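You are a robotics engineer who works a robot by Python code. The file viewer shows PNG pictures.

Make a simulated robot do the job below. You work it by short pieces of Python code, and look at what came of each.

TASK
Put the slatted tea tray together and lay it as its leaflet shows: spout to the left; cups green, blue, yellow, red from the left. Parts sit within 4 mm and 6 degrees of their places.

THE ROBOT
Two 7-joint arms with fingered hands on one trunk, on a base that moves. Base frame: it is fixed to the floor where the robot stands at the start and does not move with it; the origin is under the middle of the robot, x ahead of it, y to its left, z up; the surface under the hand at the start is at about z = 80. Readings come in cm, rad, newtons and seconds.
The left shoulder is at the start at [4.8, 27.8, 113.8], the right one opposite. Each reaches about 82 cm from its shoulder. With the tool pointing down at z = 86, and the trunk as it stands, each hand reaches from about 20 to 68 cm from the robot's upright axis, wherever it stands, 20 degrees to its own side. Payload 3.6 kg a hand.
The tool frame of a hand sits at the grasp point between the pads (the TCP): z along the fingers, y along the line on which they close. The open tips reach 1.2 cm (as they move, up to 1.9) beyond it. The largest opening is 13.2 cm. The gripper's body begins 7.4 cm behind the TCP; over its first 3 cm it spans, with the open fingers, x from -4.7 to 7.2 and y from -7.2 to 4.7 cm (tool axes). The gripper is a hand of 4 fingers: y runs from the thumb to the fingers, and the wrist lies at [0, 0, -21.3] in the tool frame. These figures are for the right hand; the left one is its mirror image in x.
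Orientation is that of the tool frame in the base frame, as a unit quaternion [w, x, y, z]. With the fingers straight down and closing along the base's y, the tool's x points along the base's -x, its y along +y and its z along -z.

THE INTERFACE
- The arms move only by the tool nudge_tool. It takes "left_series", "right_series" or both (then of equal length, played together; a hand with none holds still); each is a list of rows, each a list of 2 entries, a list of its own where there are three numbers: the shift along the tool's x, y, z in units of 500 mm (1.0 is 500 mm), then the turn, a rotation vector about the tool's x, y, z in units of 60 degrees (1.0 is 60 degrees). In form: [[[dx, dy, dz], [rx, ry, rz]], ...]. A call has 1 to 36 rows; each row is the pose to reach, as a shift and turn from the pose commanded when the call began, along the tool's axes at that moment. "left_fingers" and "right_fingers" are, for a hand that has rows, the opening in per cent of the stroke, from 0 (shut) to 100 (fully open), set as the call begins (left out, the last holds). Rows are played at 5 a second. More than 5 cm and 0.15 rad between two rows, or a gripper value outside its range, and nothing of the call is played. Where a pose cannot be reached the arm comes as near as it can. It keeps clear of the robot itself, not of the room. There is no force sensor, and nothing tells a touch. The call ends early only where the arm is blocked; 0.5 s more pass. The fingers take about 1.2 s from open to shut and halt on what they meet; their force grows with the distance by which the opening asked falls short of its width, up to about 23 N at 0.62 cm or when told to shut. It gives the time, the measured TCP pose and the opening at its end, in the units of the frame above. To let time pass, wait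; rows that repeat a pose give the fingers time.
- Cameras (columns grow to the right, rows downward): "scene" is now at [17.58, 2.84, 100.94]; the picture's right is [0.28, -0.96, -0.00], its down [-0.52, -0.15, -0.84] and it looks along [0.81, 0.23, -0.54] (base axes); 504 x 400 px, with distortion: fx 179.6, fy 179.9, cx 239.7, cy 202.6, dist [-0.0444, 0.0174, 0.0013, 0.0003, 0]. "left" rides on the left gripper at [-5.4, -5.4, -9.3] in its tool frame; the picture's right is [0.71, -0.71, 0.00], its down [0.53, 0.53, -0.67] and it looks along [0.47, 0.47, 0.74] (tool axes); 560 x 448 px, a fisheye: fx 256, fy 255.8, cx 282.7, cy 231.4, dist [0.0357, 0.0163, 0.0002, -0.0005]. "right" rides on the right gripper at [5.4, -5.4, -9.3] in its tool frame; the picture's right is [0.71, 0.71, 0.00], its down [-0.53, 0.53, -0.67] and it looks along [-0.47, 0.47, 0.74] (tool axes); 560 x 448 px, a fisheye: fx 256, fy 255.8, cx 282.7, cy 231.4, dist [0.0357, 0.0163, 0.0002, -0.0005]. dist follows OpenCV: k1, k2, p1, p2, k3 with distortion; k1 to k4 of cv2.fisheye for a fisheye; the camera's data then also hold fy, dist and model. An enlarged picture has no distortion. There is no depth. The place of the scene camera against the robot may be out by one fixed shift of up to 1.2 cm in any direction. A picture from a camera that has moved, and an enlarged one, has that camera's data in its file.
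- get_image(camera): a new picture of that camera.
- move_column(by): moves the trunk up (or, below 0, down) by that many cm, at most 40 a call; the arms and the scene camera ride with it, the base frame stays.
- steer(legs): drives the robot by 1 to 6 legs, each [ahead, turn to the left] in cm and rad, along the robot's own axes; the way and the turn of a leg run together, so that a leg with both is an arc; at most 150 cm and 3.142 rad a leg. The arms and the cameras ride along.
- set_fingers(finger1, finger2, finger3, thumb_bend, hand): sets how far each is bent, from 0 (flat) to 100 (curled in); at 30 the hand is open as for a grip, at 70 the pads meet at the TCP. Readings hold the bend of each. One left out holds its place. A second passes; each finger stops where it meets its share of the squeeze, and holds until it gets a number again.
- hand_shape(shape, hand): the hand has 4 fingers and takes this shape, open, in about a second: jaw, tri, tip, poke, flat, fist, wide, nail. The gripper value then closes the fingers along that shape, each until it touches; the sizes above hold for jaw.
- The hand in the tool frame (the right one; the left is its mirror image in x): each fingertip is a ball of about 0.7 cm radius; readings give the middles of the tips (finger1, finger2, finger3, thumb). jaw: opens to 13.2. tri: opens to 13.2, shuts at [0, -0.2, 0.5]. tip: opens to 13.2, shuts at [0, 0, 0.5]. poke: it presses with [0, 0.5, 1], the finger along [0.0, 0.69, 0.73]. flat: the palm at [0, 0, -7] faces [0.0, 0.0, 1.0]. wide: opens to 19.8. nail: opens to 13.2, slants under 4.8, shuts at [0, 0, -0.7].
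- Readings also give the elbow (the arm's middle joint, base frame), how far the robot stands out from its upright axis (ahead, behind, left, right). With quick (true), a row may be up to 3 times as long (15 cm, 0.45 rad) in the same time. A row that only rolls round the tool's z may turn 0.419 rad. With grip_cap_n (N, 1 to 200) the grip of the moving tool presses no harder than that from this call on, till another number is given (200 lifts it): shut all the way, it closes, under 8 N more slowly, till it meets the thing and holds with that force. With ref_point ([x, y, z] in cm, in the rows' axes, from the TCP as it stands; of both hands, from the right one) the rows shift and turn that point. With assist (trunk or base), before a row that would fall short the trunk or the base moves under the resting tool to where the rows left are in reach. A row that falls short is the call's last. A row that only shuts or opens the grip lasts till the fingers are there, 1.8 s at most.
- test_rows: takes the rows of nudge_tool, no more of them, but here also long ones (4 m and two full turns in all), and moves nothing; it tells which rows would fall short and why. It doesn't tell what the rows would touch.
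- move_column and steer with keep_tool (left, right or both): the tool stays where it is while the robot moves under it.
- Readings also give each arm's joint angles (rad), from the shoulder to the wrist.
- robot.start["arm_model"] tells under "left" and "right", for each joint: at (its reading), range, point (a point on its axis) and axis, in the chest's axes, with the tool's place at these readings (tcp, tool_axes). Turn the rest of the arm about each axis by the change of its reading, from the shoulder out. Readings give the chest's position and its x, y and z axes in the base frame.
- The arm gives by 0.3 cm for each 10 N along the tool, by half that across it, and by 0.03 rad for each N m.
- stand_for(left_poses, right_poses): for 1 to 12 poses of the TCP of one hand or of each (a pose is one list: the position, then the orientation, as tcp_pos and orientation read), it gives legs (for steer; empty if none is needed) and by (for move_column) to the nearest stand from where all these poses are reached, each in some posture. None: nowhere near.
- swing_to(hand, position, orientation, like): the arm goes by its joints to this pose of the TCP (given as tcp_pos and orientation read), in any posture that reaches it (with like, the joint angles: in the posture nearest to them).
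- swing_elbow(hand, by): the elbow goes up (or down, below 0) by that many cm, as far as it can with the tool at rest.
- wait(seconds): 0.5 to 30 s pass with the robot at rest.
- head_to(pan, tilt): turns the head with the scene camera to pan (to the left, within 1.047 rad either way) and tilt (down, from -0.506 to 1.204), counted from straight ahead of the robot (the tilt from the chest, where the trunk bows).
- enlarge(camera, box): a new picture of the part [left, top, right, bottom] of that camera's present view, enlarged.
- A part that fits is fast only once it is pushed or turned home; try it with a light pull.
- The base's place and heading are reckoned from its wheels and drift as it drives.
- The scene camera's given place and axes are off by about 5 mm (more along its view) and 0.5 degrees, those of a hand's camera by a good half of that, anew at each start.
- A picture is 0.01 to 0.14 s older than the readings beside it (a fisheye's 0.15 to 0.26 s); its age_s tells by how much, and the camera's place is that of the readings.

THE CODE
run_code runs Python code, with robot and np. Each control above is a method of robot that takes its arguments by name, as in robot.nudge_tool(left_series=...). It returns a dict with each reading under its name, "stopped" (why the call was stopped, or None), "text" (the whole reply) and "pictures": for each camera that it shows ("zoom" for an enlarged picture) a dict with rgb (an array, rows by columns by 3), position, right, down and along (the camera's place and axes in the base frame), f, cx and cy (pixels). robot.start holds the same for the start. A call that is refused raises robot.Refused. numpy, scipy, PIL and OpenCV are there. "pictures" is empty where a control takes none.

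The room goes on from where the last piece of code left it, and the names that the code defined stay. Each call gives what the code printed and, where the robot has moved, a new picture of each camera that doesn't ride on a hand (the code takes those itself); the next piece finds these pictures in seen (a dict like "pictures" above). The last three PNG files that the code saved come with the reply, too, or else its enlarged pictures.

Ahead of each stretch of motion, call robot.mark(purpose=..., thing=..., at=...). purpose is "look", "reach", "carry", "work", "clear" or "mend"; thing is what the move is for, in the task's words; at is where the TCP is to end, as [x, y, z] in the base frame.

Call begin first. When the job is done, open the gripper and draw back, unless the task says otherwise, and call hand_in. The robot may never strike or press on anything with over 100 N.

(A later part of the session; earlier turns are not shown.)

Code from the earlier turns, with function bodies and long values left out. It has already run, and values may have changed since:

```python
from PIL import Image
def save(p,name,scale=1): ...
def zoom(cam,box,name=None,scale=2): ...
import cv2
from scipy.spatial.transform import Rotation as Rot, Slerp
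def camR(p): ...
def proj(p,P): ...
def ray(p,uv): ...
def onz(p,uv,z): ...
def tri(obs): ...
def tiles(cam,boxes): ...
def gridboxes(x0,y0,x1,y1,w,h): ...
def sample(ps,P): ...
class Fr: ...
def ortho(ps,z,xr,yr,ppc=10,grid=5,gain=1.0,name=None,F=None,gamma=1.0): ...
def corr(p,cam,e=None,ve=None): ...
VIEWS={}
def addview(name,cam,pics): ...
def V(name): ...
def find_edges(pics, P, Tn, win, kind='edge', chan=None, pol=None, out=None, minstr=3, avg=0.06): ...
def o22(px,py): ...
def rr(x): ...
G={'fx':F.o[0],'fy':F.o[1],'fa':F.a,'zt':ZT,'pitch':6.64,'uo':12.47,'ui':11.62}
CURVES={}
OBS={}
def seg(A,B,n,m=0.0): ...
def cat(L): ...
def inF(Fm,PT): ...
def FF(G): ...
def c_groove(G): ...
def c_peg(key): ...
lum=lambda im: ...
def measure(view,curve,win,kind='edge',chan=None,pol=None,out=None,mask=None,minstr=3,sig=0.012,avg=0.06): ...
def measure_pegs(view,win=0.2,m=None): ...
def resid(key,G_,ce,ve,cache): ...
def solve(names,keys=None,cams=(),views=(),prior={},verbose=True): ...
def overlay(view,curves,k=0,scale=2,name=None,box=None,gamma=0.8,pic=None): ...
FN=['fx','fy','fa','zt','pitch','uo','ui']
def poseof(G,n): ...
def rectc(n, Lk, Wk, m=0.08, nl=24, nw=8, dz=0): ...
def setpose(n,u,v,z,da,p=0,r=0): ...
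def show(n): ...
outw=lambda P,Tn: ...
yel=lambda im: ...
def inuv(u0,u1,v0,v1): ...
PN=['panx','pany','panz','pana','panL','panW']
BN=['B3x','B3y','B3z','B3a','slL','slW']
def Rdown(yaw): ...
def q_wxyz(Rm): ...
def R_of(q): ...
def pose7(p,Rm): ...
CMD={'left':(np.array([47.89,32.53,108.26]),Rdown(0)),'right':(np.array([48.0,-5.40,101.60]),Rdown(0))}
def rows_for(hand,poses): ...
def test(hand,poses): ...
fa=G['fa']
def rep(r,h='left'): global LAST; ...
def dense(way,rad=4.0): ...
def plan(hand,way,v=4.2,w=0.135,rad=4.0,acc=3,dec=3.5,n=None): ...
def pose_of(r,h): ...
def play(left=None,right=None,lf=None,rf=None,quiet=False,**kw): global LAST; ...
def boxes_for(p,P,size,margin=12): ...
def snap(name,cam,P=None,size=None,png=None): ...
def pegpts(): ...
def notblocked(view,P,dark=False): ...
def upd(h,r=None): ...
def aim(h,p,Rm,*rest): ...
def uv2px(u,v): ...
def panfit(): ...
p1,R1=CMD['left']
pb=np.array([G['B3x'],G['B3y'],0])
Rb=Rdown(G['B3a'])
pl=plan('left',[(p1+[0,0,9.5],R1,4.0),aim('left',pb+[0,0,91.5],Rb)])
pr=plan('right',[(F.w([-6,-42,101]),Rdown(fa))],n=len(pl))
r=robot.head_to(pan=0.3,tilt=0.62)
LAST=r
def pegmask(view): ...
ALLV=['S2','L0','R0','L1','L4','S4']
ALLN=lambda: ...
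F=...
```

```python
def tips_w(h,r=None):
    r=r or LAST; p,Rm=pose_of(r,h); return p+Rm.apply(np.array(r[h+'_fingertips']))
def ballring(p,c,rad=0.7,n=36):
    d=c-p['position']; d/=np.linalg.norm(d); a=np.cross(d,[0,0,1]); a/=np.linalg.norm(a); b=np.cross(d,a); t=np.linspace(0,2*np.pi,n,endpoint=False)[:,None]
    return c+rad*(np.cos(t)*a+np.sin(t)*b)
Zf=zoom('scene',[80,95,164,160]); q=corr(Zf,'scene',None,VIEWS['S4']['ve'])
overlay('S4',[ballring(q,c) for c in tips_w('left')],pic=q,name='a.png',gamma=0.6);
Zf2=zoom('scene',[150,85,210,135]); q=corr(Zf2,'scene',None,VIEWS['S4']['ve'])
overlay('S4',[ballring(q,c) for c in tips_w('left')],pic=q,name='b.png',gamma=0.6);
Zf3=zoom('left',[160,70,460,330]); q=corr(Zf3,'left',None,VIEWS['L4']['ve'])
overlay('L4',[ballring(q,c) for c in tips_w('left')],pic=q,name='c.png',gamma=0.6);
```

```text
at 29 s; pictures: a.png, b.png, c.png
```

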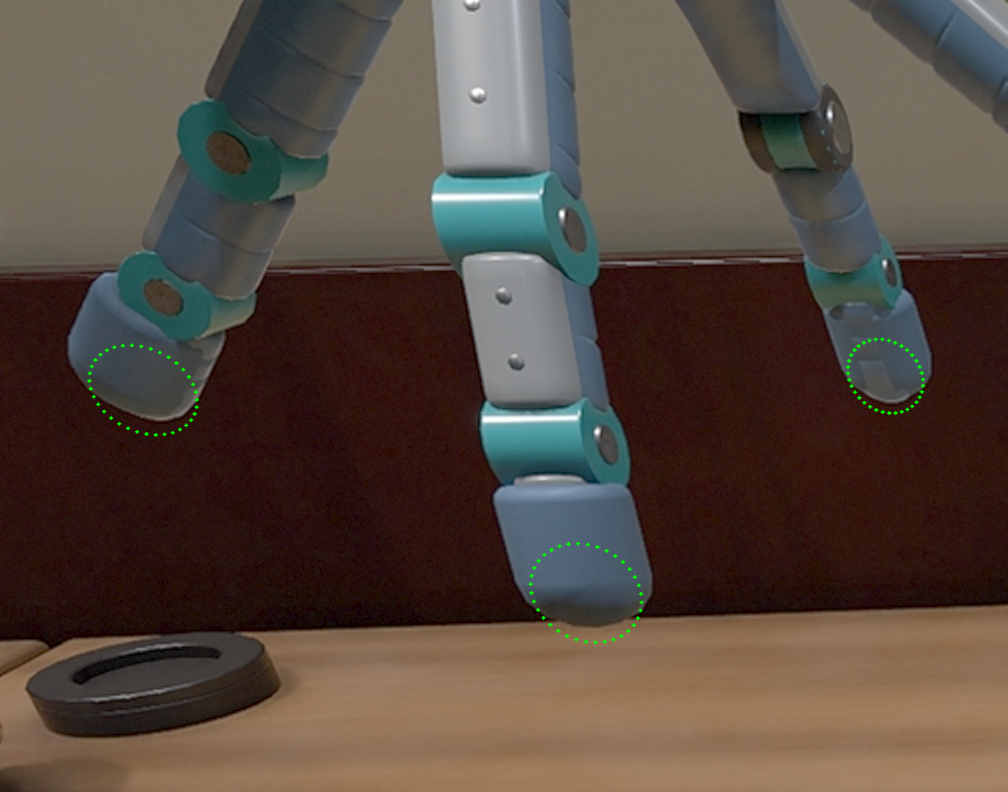

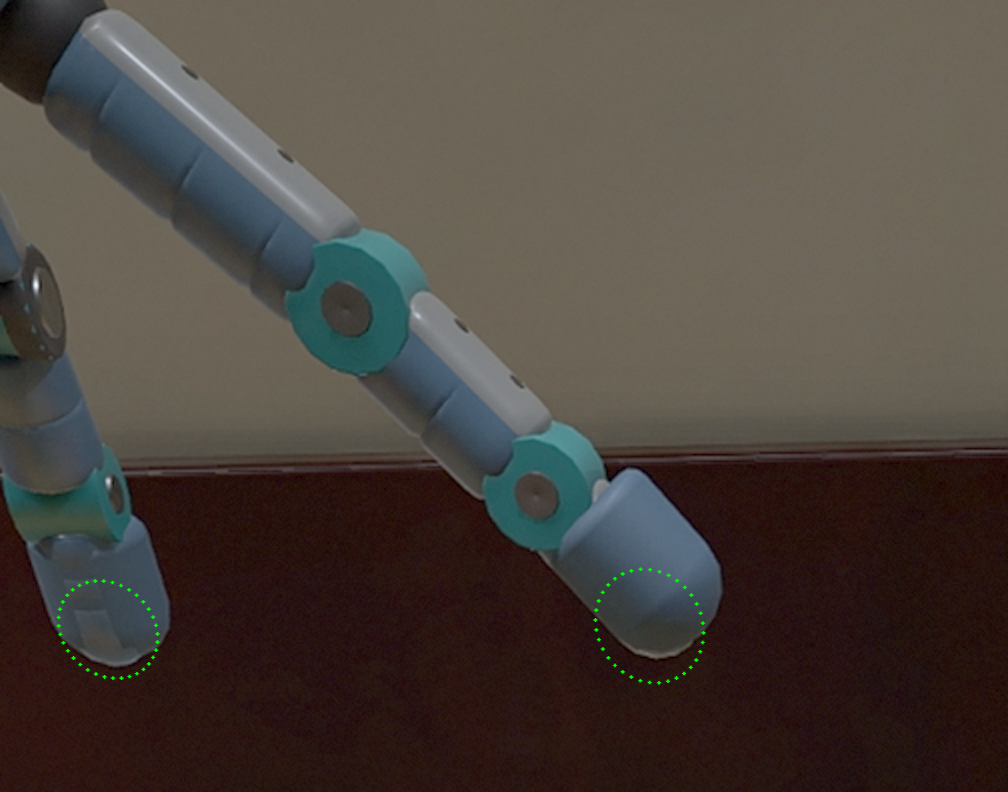

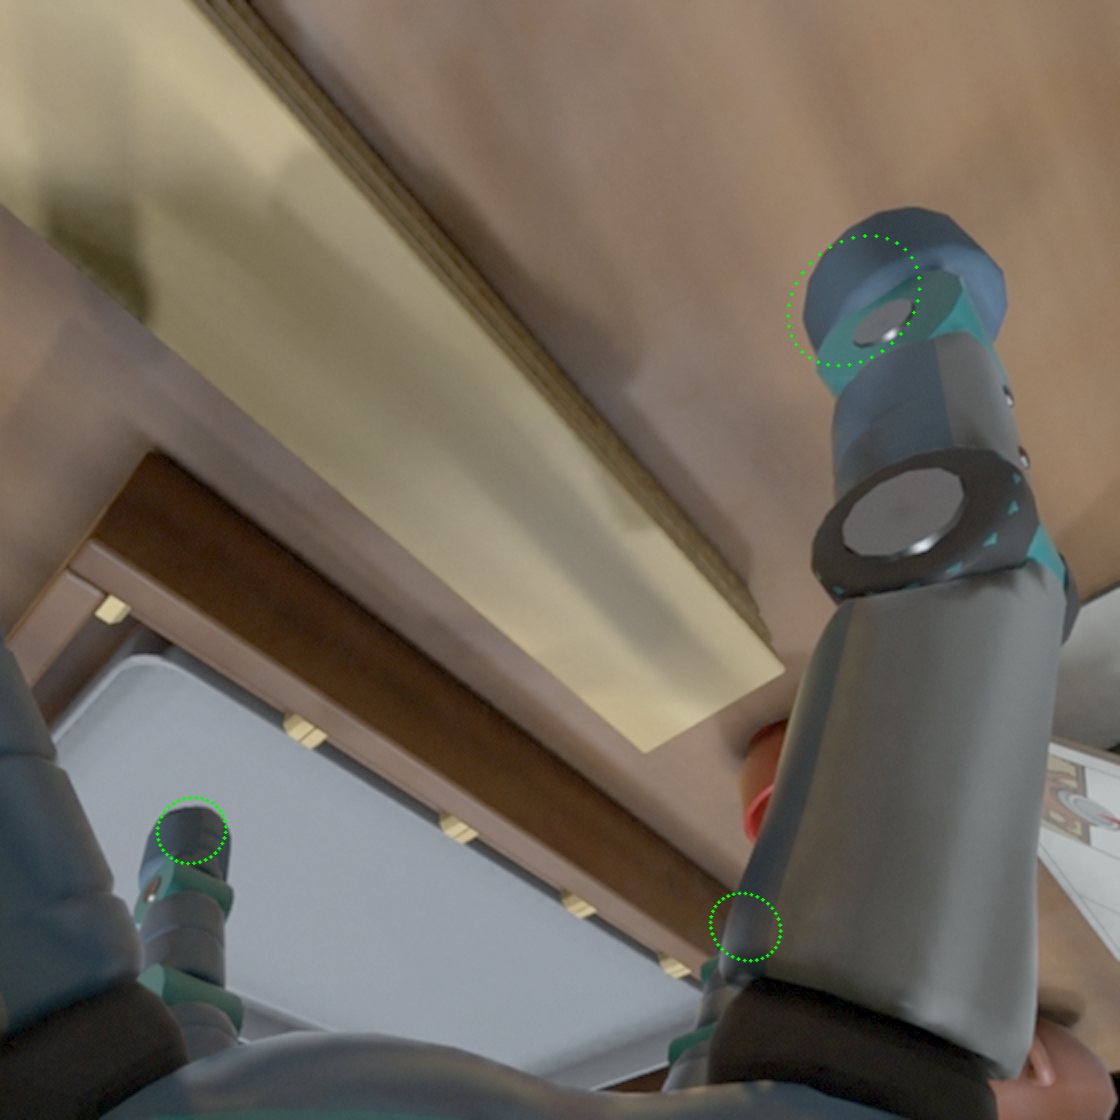

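```python
upd('left')
pb=np.array([G['B3x'],G['B3y'],0]); Rb=Rdown(G['B3a'])
robot.mark(purpose="reach",thing="slat",at=[pb[0],pb[1],84.5])
r=play(left=plan('left',[aim('left',pb+[0,0,84.5],Rb)],v=2.2),lf=50)
print(tips_w('left')[[1,3]],F.l(tips_w('left')[[1,3]]))
Zf=zoom('scene',[105,125,189,190]); q=corr(Zf,'scene',None,VIEWS['S4']['ve'])
overlay('S4',[ballring(q,c) for c in tips_w('left')],pic=q,name='a.png',gamma=0.6);
snap('tmp','left',png='b.png')
```

```text
left N=7 t=30.9 pos [48.54 33.18 84.52] uv [20.219 15.691] err [-0.095 -0.089  0.21 ] mrad [ 0.3  2.9 -4. ] w 5.67 
  tips [[-9.39, 0.01, -0.71], [0.06, 2.82, 0.31], [9.35, 0.01, -0.82], [-0.03, -3.5, 0.41]] bend [7.0, 57.0, 7.0, 52.0] j [1.054, 1.103, -1.056, 1.66, -1.716, 1.487, 1.148] chest [0.99, -0.06, 112.36]
[[45.964 32.029 84.217]
 [51.754 34.564 84.102]] [[17.398 15.634 84.217]
 [23.718 15.714 84.102]]
at 31 s; pictures: scene, a.png, b.png
```

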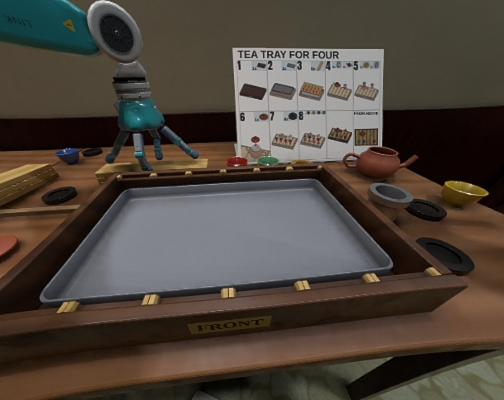

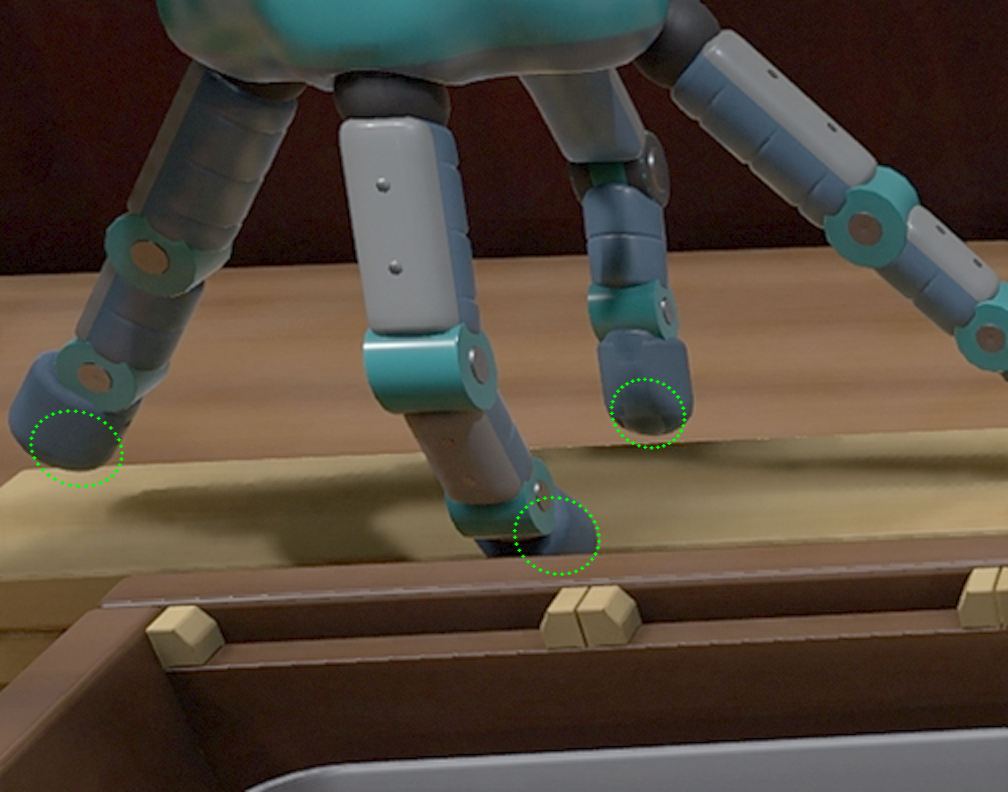

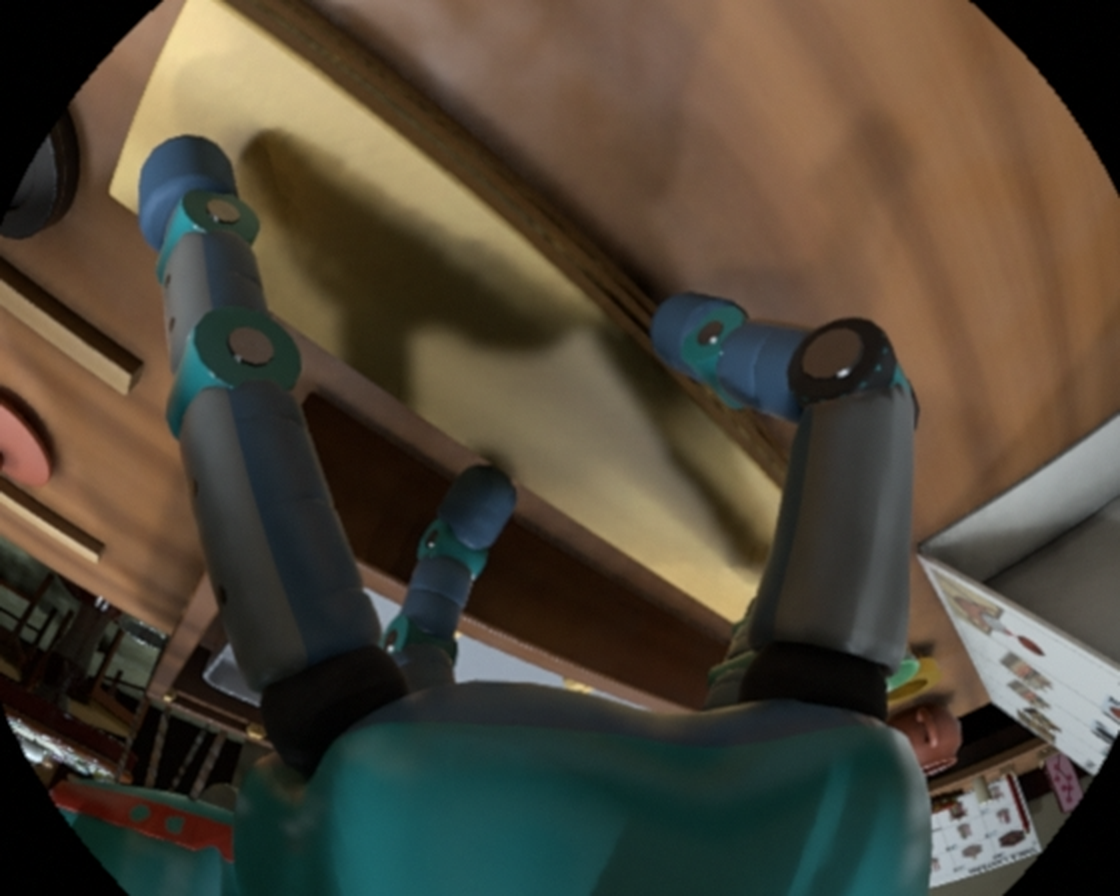

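```python
Zf=zoom('left',[200,130,400,330]); q=corr(Zf,'left')
overlay('L4',[ballring(q,c) for c in tips_w('left')]+['B3'],pic=q,name='a.png',gamma=0.7);
Zf=zoom('left',[200,215,290,305]); q=corr(Zf,'left')
overlay('L4',[ballring(q,c) for c in tips_w('left')]+['B3'],pic=q,name='b.png',gamma=0.7);
print(LAST['text'])
```

```text
t: 30.9
left_tcp_pos: [48.54, 33.18, 84.52]
left_orientation: [0.002, 0.833, -0.553, 0.001]
left_grip_width: 5.67
left_shape: tip
left_bend: [7.0, 57.0, 7.0, 52.0]
left_fingertips: [[-9.39, 0.01, -0.71], [0.06, 2.82, 0.31], [9.35, 0.01, -0.82], [-0.03, -3.5, 0.41]]
left_joint angles: [1.054, 1.103, -1.056, 1.66, -1.716, 1.487, 1.148]
left_elbow: [25.83, 50.51, 108.76]
right_tcp_pos: [46.52, -30.02, 101.21]
right_orientation: [-0.001, -0.198, 0.98, 0.0]
right_grip_width: 13.19
right_shape: jaw
right_bend: [30.0, 30.0, 30.0, 30.0]
right_fingertips: [[7.2, 0.07, 0.49], [0.04, 7.28, 0.49], [-7.17, 0.0, 0.47], [-0.09, -7.25, 0.52]]
right_joint angles: [1.384, 1.194, -1.016, 1.768, -1.438, 1.742, 2.063]
right_elbow: [26.64, -50.19, 117.54]
left joints allow a turn about the tool's z of: [4.014, -2.094]
trunk travel left (down, up): [-40.0, 27.6]
robot x, y, heading: [0.04, 0.31, 0.0]
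stands out: [55.1, 25.0, 57.6, 57.0]
chest position: [0.99, -0.06, 112.36]
chest axes: [[0.9993, 0.0, -0.0385], [0.0, 1.0, 0.0], [0.0385, 0.0, 0.9993]]
head pan, tilt: [0.298, 0.618]
at 31 s; pictures: a.png, b.png
```

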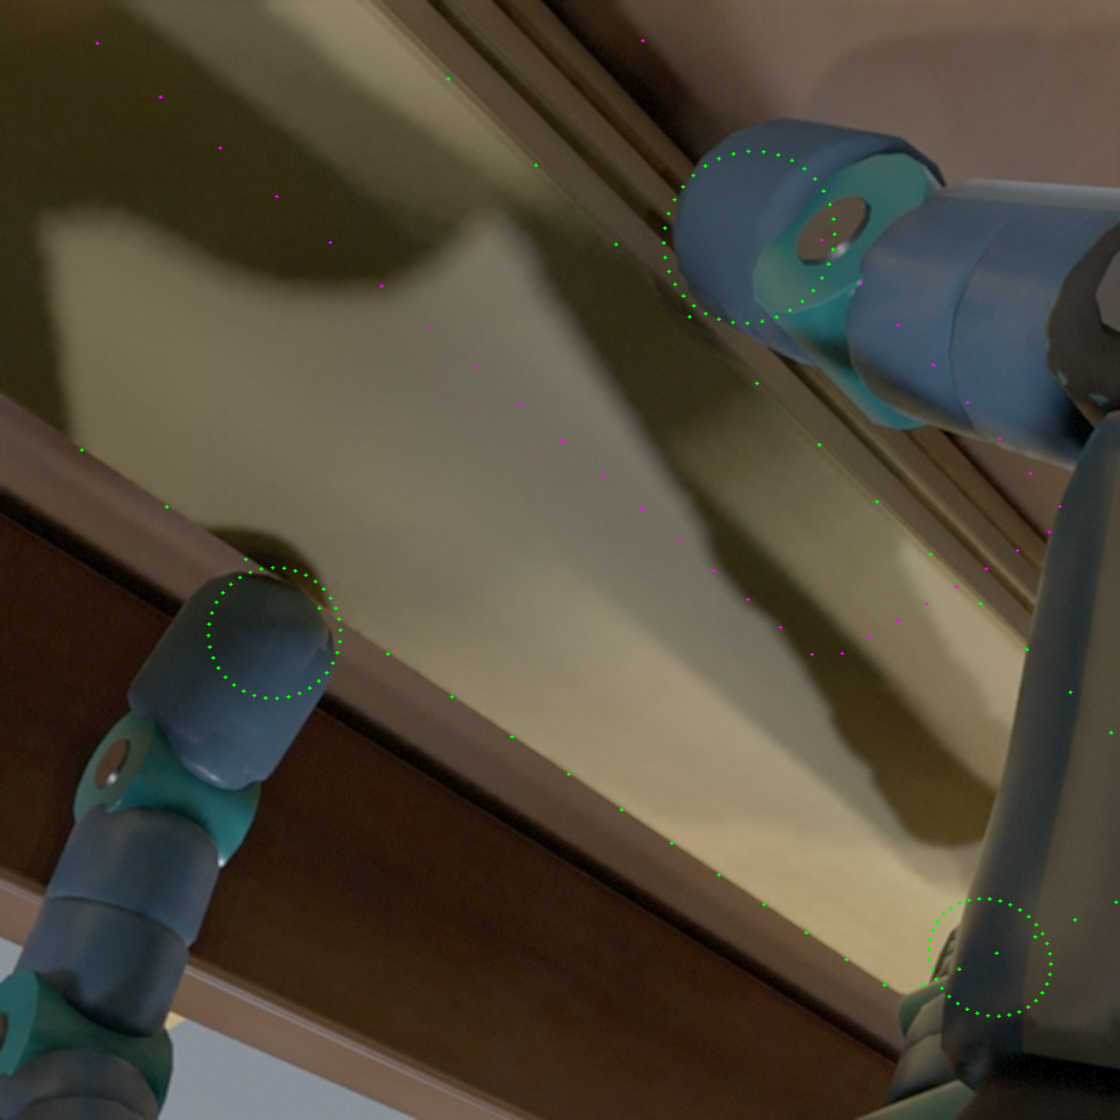

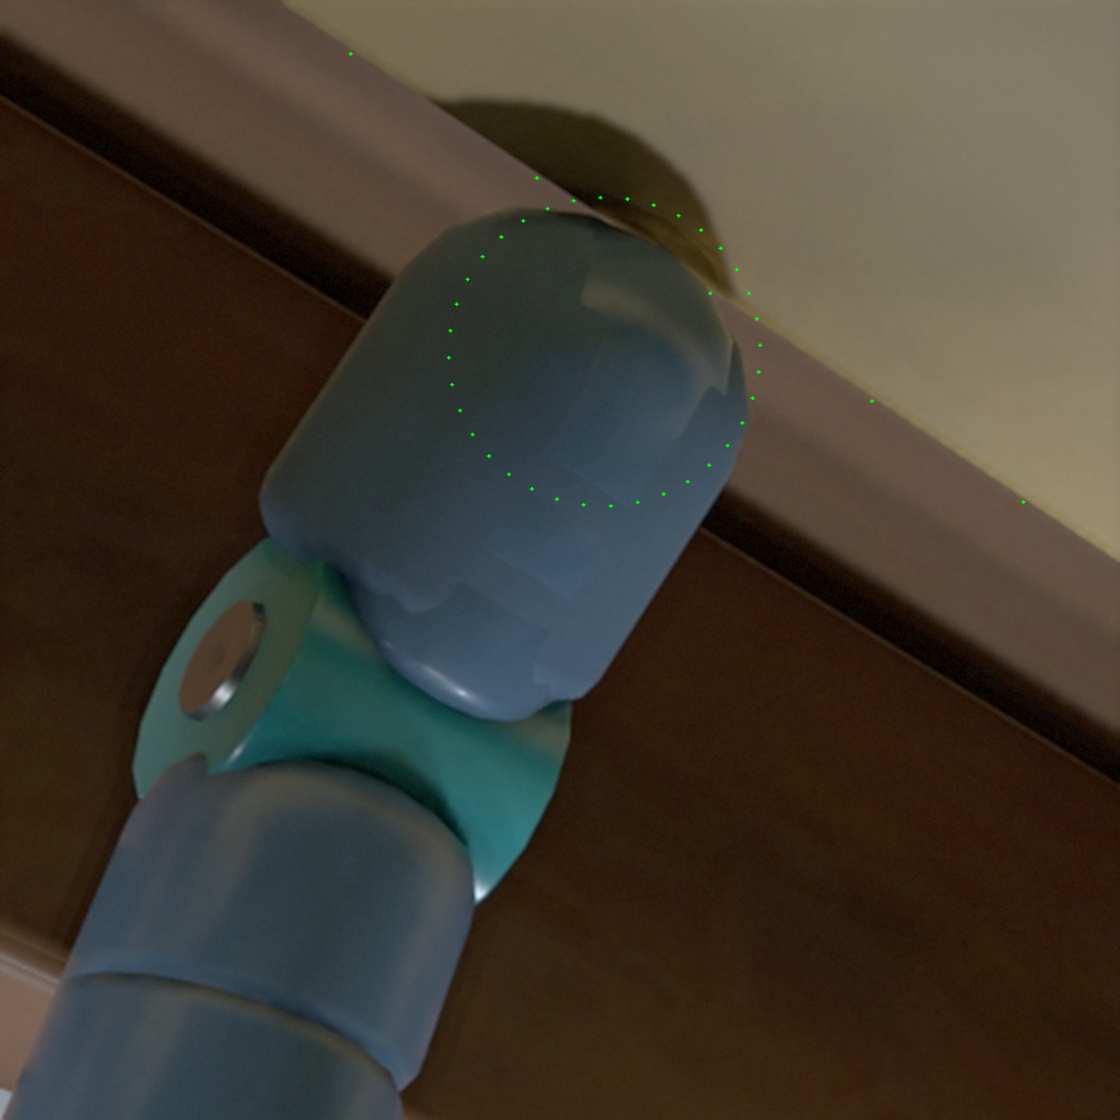

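```python
upd('left')
pl=[CMD['left']]+plan('left',[aim('left',pb+[0,0,83.72],Rb)],v=0.6)
r=play(left=pl,lf=60)
print(F.l(tips_w('left')[[1,3]]))
r=play(left=[CMD['left']],lf=0,grip_cap_n=12)
print(F.l(tips_w('left')[[1,3]]))
Zf=zoom('left',[200,130,400,330]); q=corr(Zf,'left')
overlay('tmp',[ballring(q,c) for c in tips_w('left')]+['B3'],pic=q,name='a.png',gamma=0.7);
Zf=zoom('scene',[105,125,189,190]); q=corr(Zf,'scene',None,VIEWS['S4']['ve'])
overlay('S4',[ballring(q,c) for c in tips_w('left')],pic=q,name='b.png',gamma=0.6);
```

```text
left N=6 t=33.0 pos [48.67 33.35 83.76] uv [20.405 15.797] err [ 0.047 -0.047  0.25 ] mrad [-3.1  5.1  4.4] w 7.85 
  tips [[-9.55, 0.03, -0.96], [0.01, 4.6, 0.53], [9.35, 0.01, -0.82], [0.02, -4.6, 0.5]] bend [5.0, 46.0, 6.0, 46.0] j [1.042, 1.096, -1.061, 1.651, -1.726, 1.473, 1.152] chest [1.0, -0.06, 112.36]
[[15.803 15.747 83.245]
 [25.003 15.815 83.245]]
left N=1 t=35.1 pos [48.66 33.35 83.77] uv [20.395 15.801] err [ 0.037 -0.047  0.26 ] mrad [-3.1  5.1  4.4] w 4.82 
  tips [[-9.06, 0.02, -0.49], [-0.01, 3.13, 0.48], [9.06, 0.0, -0.4], [0.07, -2.89, 0.55]] bend [12.0, 55.0, 12.0, 56.0] j [1.04, 1.098, -1.061, 1.653, -1.726, 1.473, 1.152] chest [1.0, -0.06, 112.36]
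[[17.264 15.783 83.3  ]
 [23.284 15.754 83.21 ]]
at 35 s; pictures: scene, a.png, b.png
```

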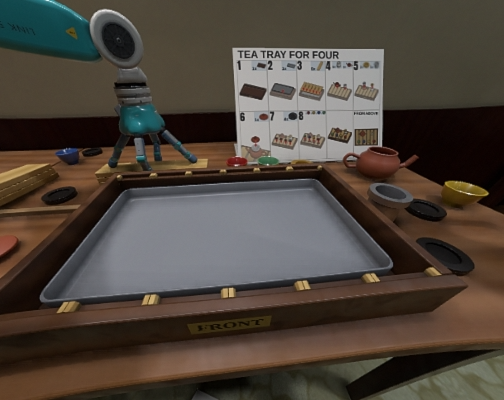

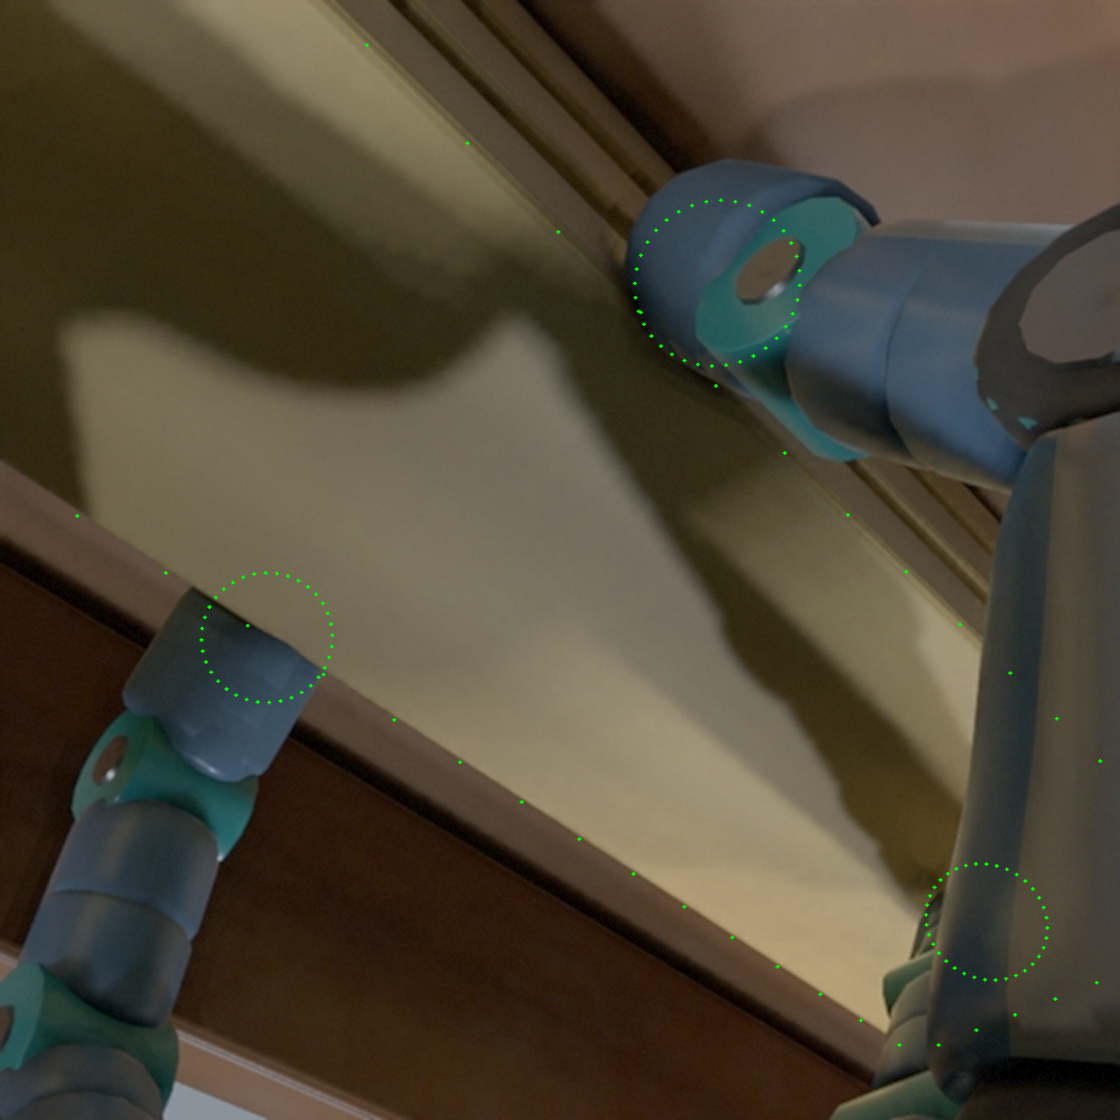

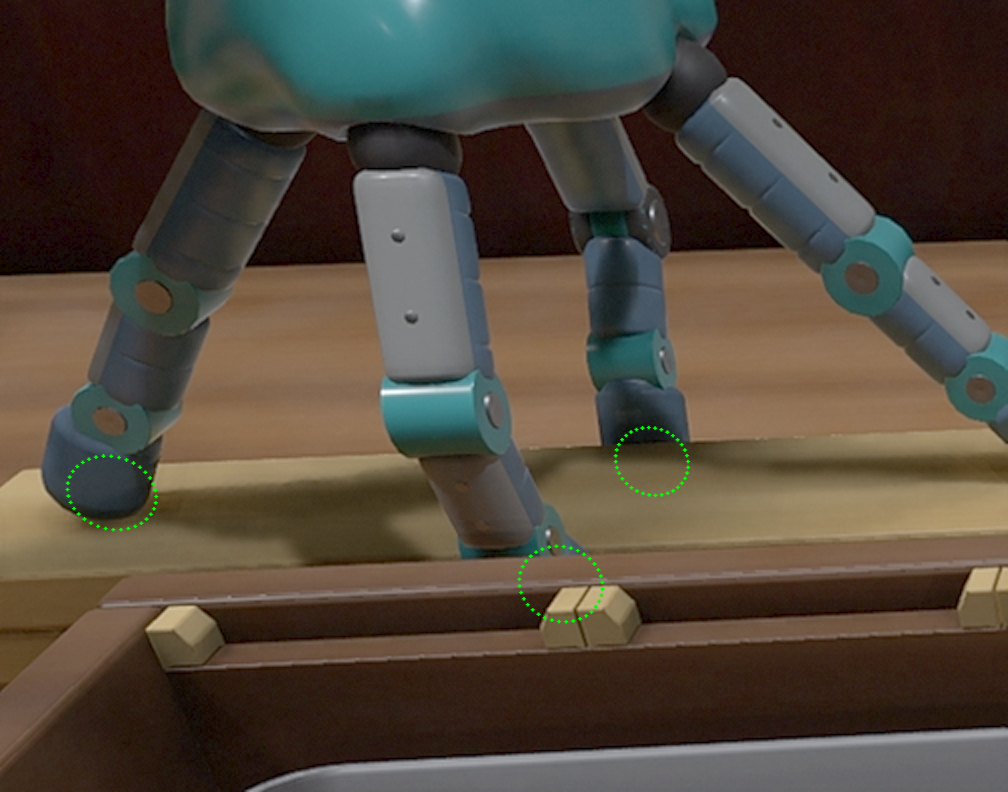

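```python
robot.mark(purpose="carry",thing="slat",at=list(F.w([0,-3.3,85.5])))
upd('left'); p1,R1=CMD['left']
r=play(left=plan('left',[(p1+[0,0,3.5],R1)],v=1.2))
def slatfit(n,views,wins=(0.5,0.2),verbose=1):
    CURVES[n]=rectc(n,'slL','slW')
    for win in wins:
        for v in views: measure(v,n,win,'edge',yel,-1,outw,sig=0.03,minstr=4)
        solve([n+k for k in'xyzapr'],keys=[(v,n) for v in views],verbose=verbose and win==wins[-1])
    show(n)
def inhand(n,h='left',r=None):
    p,Rm=pose_of(r or LAST,h); o,M=poseof(G,n); return Rm.inv().apply(o-p),Rm.inv()*Rot.from_matrix(M)
def setfrom(n,rel,h='left',r=None):
    p,Rm=pose_of(r or LAST,h); o=p+Rm.apply(rel[0]); e=(Rm*rel[1]).as_euler('ZYX')
    G.update({n+'x':o[0],n+'y':o[1],n+'z':o[2],n+'a':e[0],n+'p':e[1],n+'r':e[2]})
for k in'xyzapr': G['h'+k]=G['B3'+k]
G['hz']+=3.5; CURVES['h']=rectc('h','slL','slW')
snap('Lh','left',CURVES['h'](G)[0]); snap('Sh','scene',CURVES['h'](G)[0]); VIEWS['Sh']['ve']=VIEWS['S4']['ve'].copy()
slatfit('h',['Lh','Sh']); REL=inhand('h'); print(REL[0],REL[1].as_euler('ZYX',degrees=True))
overlay('Lh',['h'],k=-1,name='a.png'); overlay('Sh',['h'],k=0,name='b.png');
```

```text
left N=7 t=36.9 pos [48.48 33.49 87.28] uv [20.284 16.   ] err [-0.143  0.093  0.27 ] mrad [-2.   6.8  4.4] w 4.83 
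  tips [[-8.84, 0.01, -0.36], [-0.01, 3.13, 0.48], [9.06, 0.0, -0.4], [0.07, -2.89, 0.55]] bend [13.0, 55.0, 13.0, 56.0] j [1.089, 1.129, -1.031, 1.676, -1.677, 1.534, 1.157] chest [1.0, -0.05, 112.36]
hx=48.577(0.008) hy=33.429(0.010) hz=87.264(0.006) ha=1.968(0.001) hp=0.002(0.001) hr=-0.008(0.002)
Lh/h:37,0.015 Sh/h:52,0.014
h base [48.577 33.429 87.264] frame u,v [20.35  15.906] deg [89.854  0.087 -0.476]
[ 0.095 -0.065  0.015] [-179.364   -0.054  179.27 ]
at 37 s; pictures: scene, a.png, b.png
```

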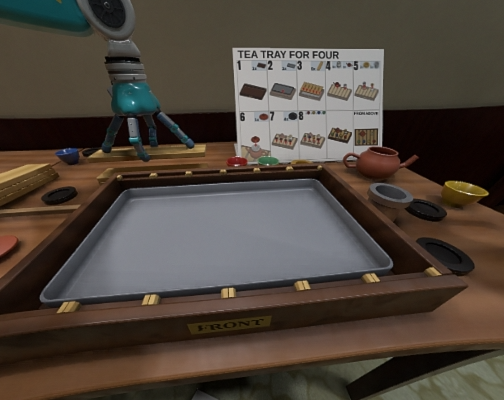

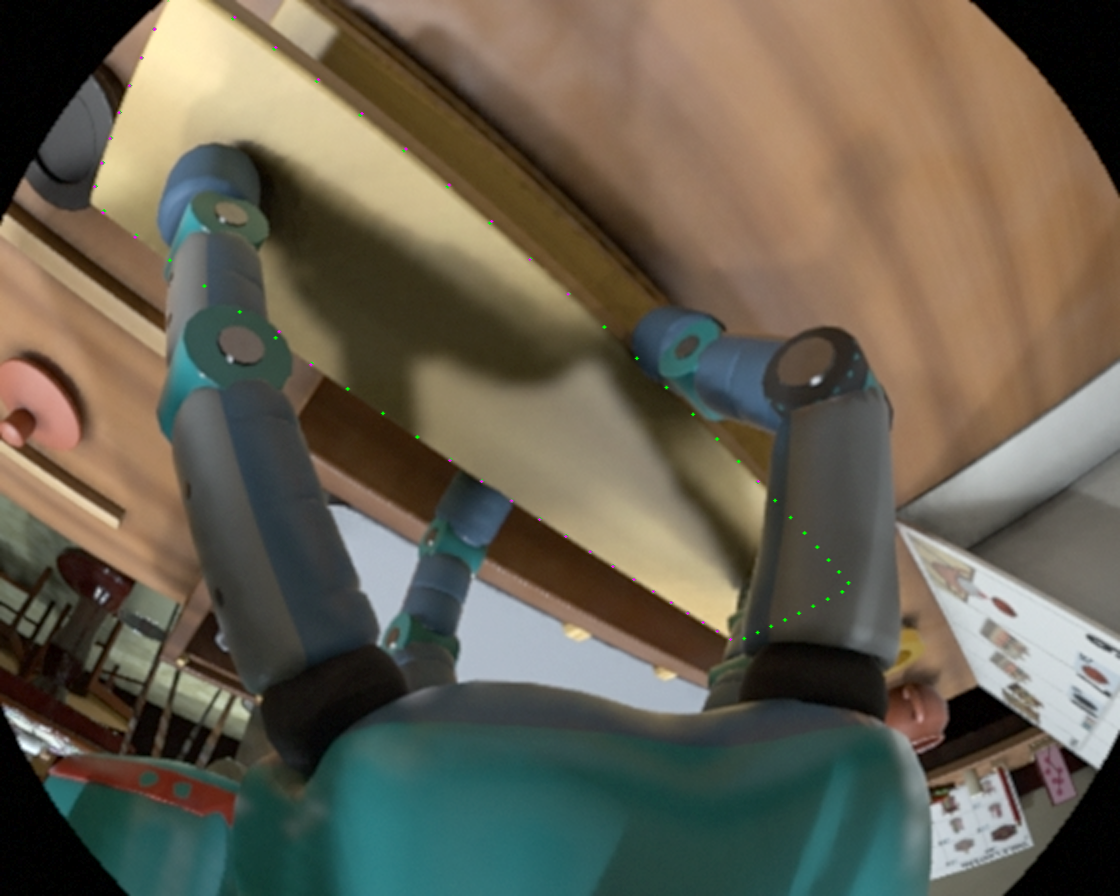

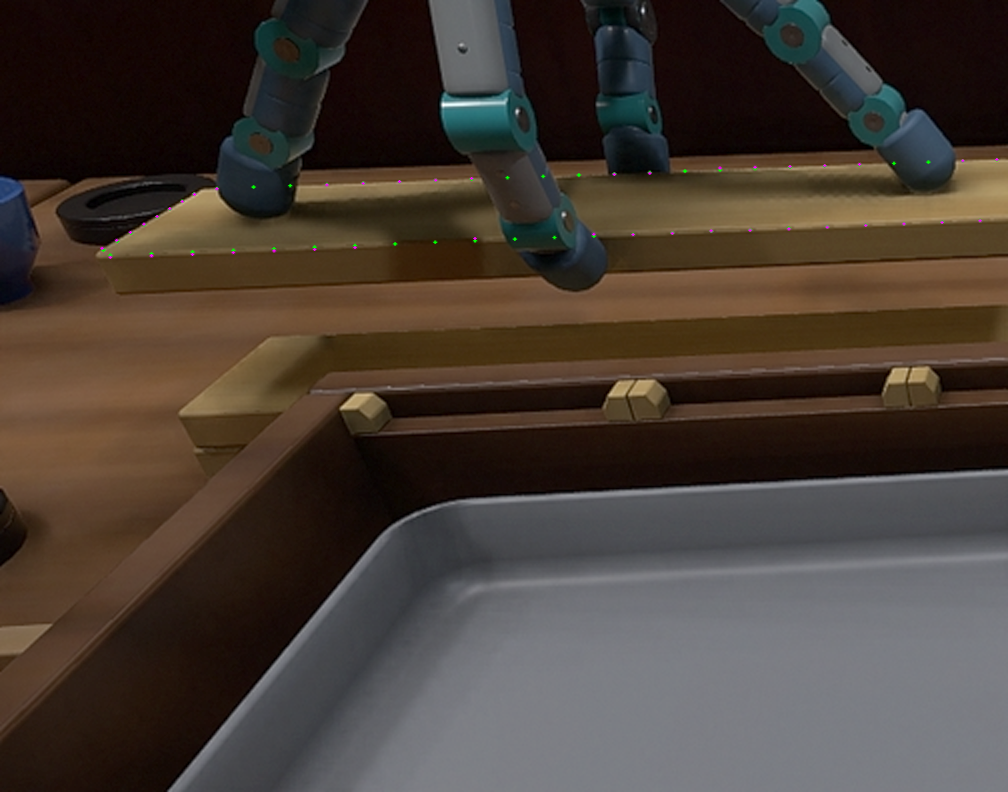

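```python
def tcp_for(rel,o,Robj):
    Rm=Robj*rel[1].inv(); return np.array(o)-Rm.apply(rel[0]),Rm
def slot(i): return (i-2.5)*G['pitch']     # 0 = rightmost
def Rz(a): return Rot.from_euler('z',a)
upd('left')
vv=slot(2); p2,R2=tcp_for(REL,F.w([0,vv,87.4]),Rz(G['fa']))
p1,R1=CMD['left']
Rmid=R1*Rot.from_rotvec((R1.inv()*R2).as_rotvec()*0.1)
pl=plan('left',[(p1+F.R@[-1.5,-1.5,3],Rmid,3.0),aim('left',p2+[0,0,3]+F.R@[1,1,0],R2,3.0),aim('left',p2,R2)],v=3.5)
print(len(pl),test('left',pl).split('\n')[0])
r=play(left=pl)
def hover_measure(png=True):
    setfrom('h',REL)
    near=pegpts()[np.abs(F.l(pegpts())[:,1]-F.l([G['hx'],G['hy'],0])[1])<12]
    snap('Lh','left',np.vstack([CURVES['h'](G)[0],near])); snap('Sh','scene',np.vstack([CURVES['h'](G)[0],near])); VIEWS['Sh']['ve']=VIEWS['S4']['ve'].copy()
    for v in('Lh','Sh'):
        for k in [k for k in OBS if k[0]==v]: OBS.pop(k)
        print(measure_pegs(v,0.2))
    slatfit('h',['Lh','Sh'],verbose=0)
    solve(['h'+k for k in'xyzapr'],keys=[k for k in OBS if k[0] in('Lh','Sh')],views=['Lh','Sh']); show('h')
    print('ve',VIEWS['Lh']['ve'],VIEWS['Sh']['ve'])
    if png: overlay('Lh',['h','groove'],k=-1,name='a.png'); overlay('Sh',['h','groove'],k=-1,name='b.png')
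hover_measure(); print(inhand('h')[0])
```

```text
16 every row is in reach
left N=16 t=40.6 pos [37.54  7.75 87.26] uv [ 0.182 -3.446] err [ 0.021 -0.068  0.114] mrad [-4.2 -5.4  0. ] w 4.82 
  tips [[-8.84, 0.01, -0.36], [-0.01, 3.13, 0.48], [8.93, 0.06, -0.38], [0.07, -2.89, 0.55]] bend [13.0, 55.0, 13.0, 56.0] j [1.299, 0.604, -1.206, 1.95, -1.765, 1.632, 0.405] chest [1.0, -0.06, 112.36]
(array([0, 1, 1, 1, 1, 1, 0, 1, 1, 0]), 36)
(array([0, 0, 1, 1, 1, 1, 1, 1, 1, 1]), 54)
h base [37.398  7.874 87.448] frame u,v [ 0.099 -3.276] deg [-0.035 -0.64   1.044]
hx=37.432(0.013) hy=7.861(0.008) hz=87.356(0.014) ha=0.399(0.001) hp=-0.010(0.001) hr=0.015(0.005)
Lh/groove:15,0.004 Lh/pegi:11,0.010 Lh/pego:10,0.009 Sh/groove:22,0.004 Sh/pegi:16,0.004 Sh/pego:16,0.003 Lh/h:36,0.010 Sh/h:48,0.009
h base [37.432  7.861 87.356] frame u,v [ 0.125 -3.301] deg [-0.048 -0.586  0.868]
ve [ 0.001  0.001 -0.     0.062 -0.038  0.027] [-0.     0.    -0.    -0.     0.011  0.013]
[ 0.054  0.145 -0.096]
at 41 s; pictures: scene, a.png, b.png
```

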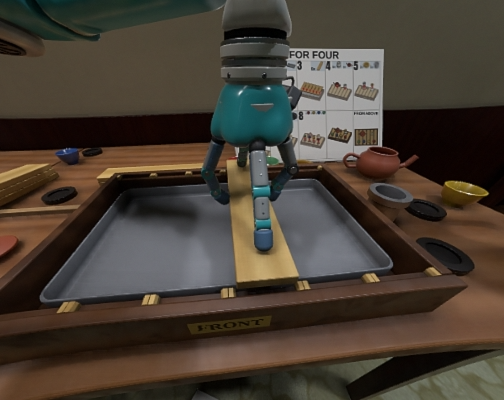

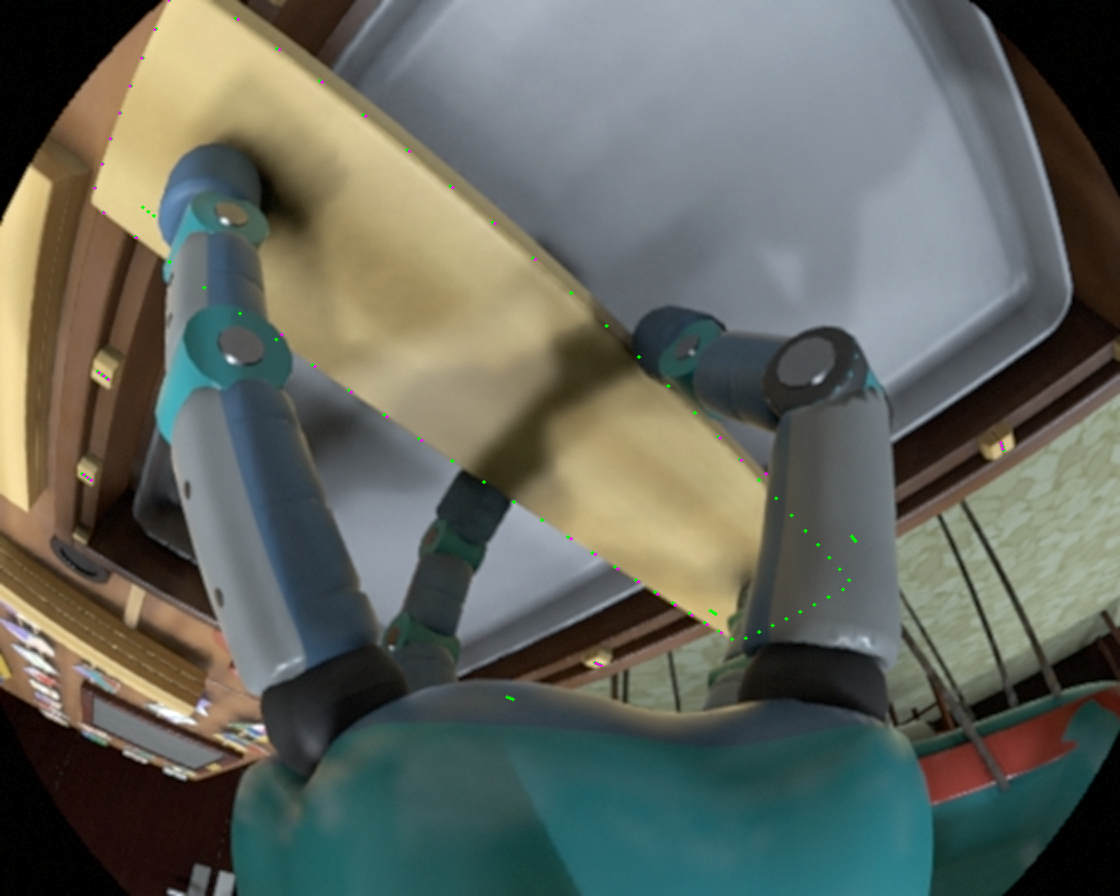

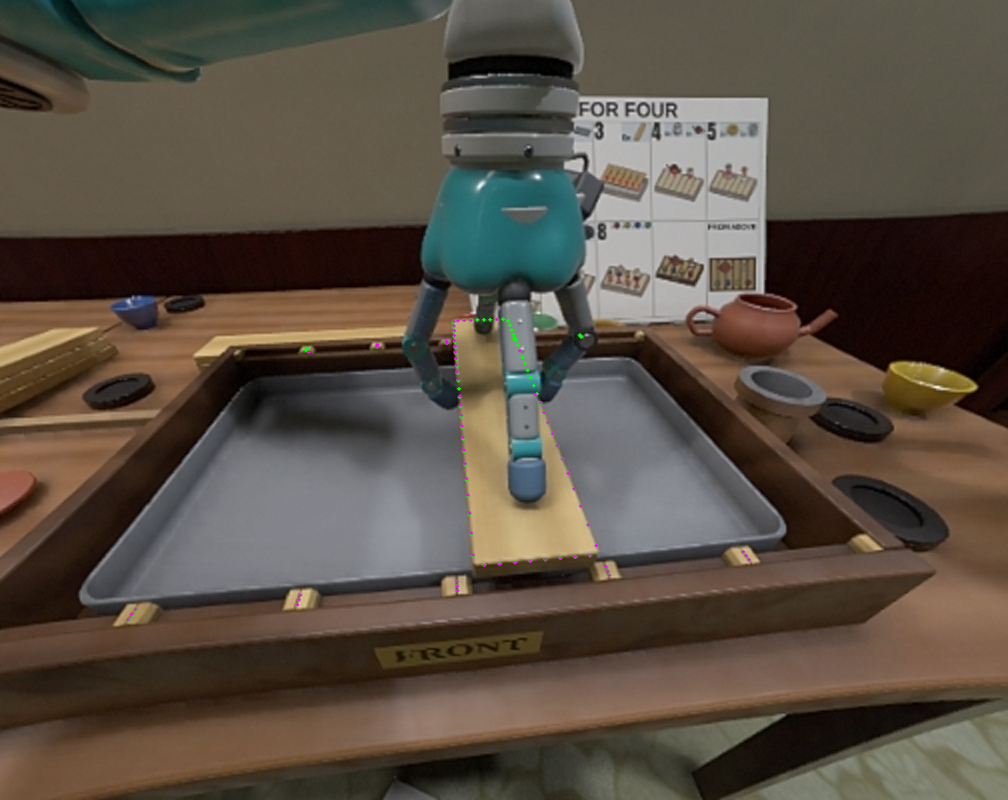

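```python
def side(ps,o,ax,hr,zr,ppc=60,grid=0.5,gamma=0.6,name=None):
    # vertical plane through o, horizontal axis ax (picture right)
    hs=hr[0]+(np.arange(int((hr[1]-hr[0])*ppc))+0.5)/ppc; zs=zr[1]-(np.arange(int((zr[1]-zr[0])*ppc))+0.5)/ppc
    Z,H=np.meshgrid(zs,hs,indexing='ij'); P=np.array([o[0],o[1],0])+H[...,None]*np.array(ax)+Z[...,None]*np.array([0,0,1.])
    im=(255*(sample(ps,P)/255.)**gamma).astype(np.uint8); ov=im.copy()
    for z in np.arange(np.ceil(zr[0]/grid)*grid,zr[1],grid): cv2.line(ov,(0,int((zr[1]-z)*ppc)),(5000,int((zr[1]-z)*ppc)),(0,255,255),1)
    for h in np.arange(np.ceil(hr[0]/grid)*grid,hr[1],grid): cv2.line(ov,(int((h-hr[0])*ppc),0),(int((h-hr[0])*ppc),5000),(0,255,255),1)
    im=cv2.addWeighted(im,0.75,ov,0.25,0)
    for z in np.arange(np.ceil(zr[0]/grid)*grid,zr[1],grid): cv2.putText(im,'%g'%z,(0,int((zr[1]-z)*ppc)-2),0,0.4,(255,255,255),1)
    for h in np.arange(np.ceil(hr[0]/grid)*grid,hr[1],grid): cv2.putText(im,'%g'%h,(int((h-hr[0])*ppc)+2,12),0,0.4,(255,255,255),1)
    if name: Image.fromarray(im).save(name)
    return im
Zf=zoom('scene',[195,140,305,225]); q=corr(Zf,'scene',None,VIEWS['Sh']['ve'])
side([q],[G['hx'],G['hy']],-F.R[:,1],(-7.5,7.5),(85,93),ppc=80,name='a.png'); print(tips_w('left'),F.l(tips_w('left')))
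```

```text
[[45.651 11.254 87.721]
 [36.314 10.633 86.798]
 [29.313  4.267 87.538]
 [38.624  5.074 86.692]] [[ 9.017 -3.378 87.721]
 [ 0.176 -0.313 86.798]
 [-8.752 -3.449 87.538]
 [ 0.138 -6.333 86.692]]
at 41 s; pictures: a.png
```

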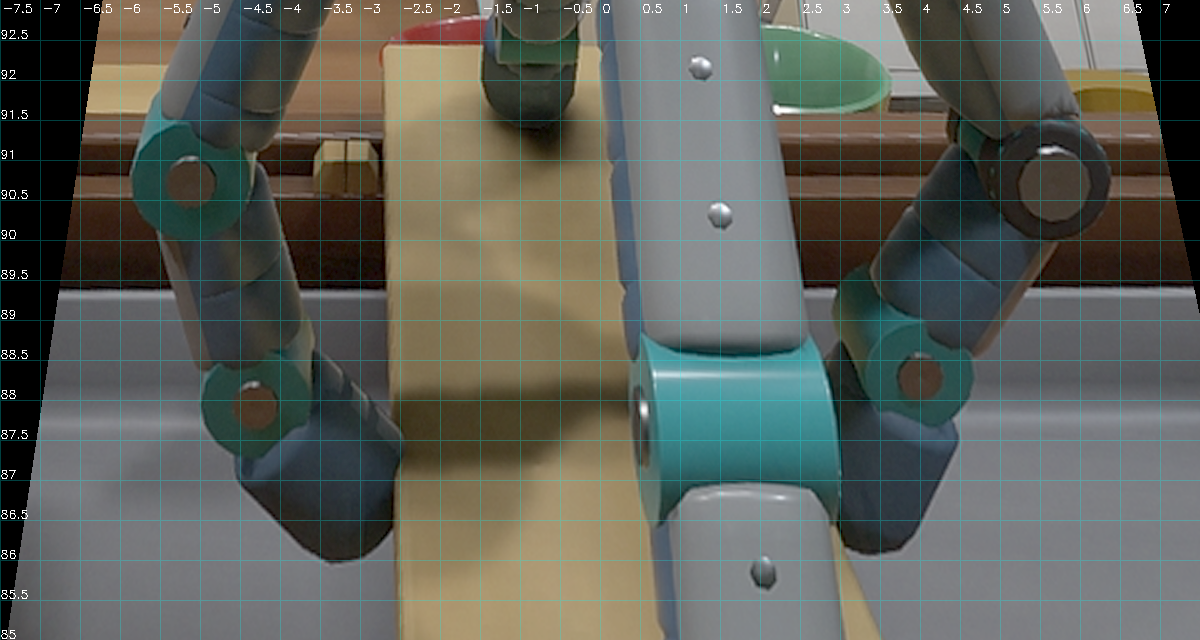

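```python
def move_obj(n,o,Robj,h='left'):
    # commanded pose that takes the measured object n to (o,Robj)
    o0,M=poseof(G,n); dR=Robj*Rot.from_matrix(M).inv(); p,Rm=pose_of(LAST,h); pc,Rc=CMD[h]
    return pc+(np.array(o)+dR.apply(p-o0)-p),dR*Rc
REL=inhand('h')
tg=move_obj('h',F.w([0,vv,86.82]),Rz(G['fa']))
r=play(left=plan('left',[tg],v=0.5))
setfrom('h',REL); show('h')
def scene_check(n='h',name='a.png',wins=(0.25,0.12)):
    CURVES[n]=rectc(n,'slL','slW')
    snap('Sh','scene',CURVES[n](G)[0]); snap('Lh','left',CURVES[n](G)[0]); VIEWS['Sh']['ve']=VIEWS['S4']['ve'].copy()
    for v in('Lh','Sh'):
        for k in [k for k in OBS if k[0]==v]: OBS.pop(k)
        measure_pegs(v,0.2)
    slatfit(n,['Lh','Sh'],verbose=0,wins=wins)
    solve([n+k for k in'xyzapr'],keys=[k for k in OBS if k[0] in('Lh','Sh')],views=['Lh','Sh'],verbose=0); show(n)
scene_check()
v0=F.l([G['hx'],G['hy'],0])[1]
Image.fromarray(np.vstack([ortho(V('Lh'),G['zt'],(9.5,14.5),(v0-5,v0+5),80,grid=0.5,F=F,gamma=0.7),ortho(V('Sh'),G['zt'],(-14.5,-9.5),(v0-5,v0+5),80,grid=0.5,F=F,gamma=0.7)])).save('a.png')
```

```text
left N=4 t=41.6 pos [37.23  7.85 86.74] uv [-0.065 -3.233] err [-0.173  0.081  0.128] mrad [ 3.4  1.2 -0.7] w 4.82 
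  tips [[-8.84, 0.01, -0.36], [-0.01, 3.13, 0.48], [8.93, 0.06, -0.38], [0.07, -2.89, 0.55]] bend [13.0, 55.0, 13.0, 56.0] j [1.286, 0.606, -1.21, 1.95, -1.77, 1.618, 0.4] chest [1.01, -0.07, 112.36]
h base [37.123  7.962 86.836] frame u,v [-0.12  -3.088] deg [-0.046  0.178  0.553]
h base [37.227  7.812 86.921] frame u,v [-0.082 -3.266] deg [0.084 0.196 0.558]
h base [37.272  7.81  86.871] frame u,v [-0.042 -3.286] deg [0.049 0.125 0.634]
at 42 s; pictures: scene, a.png
```

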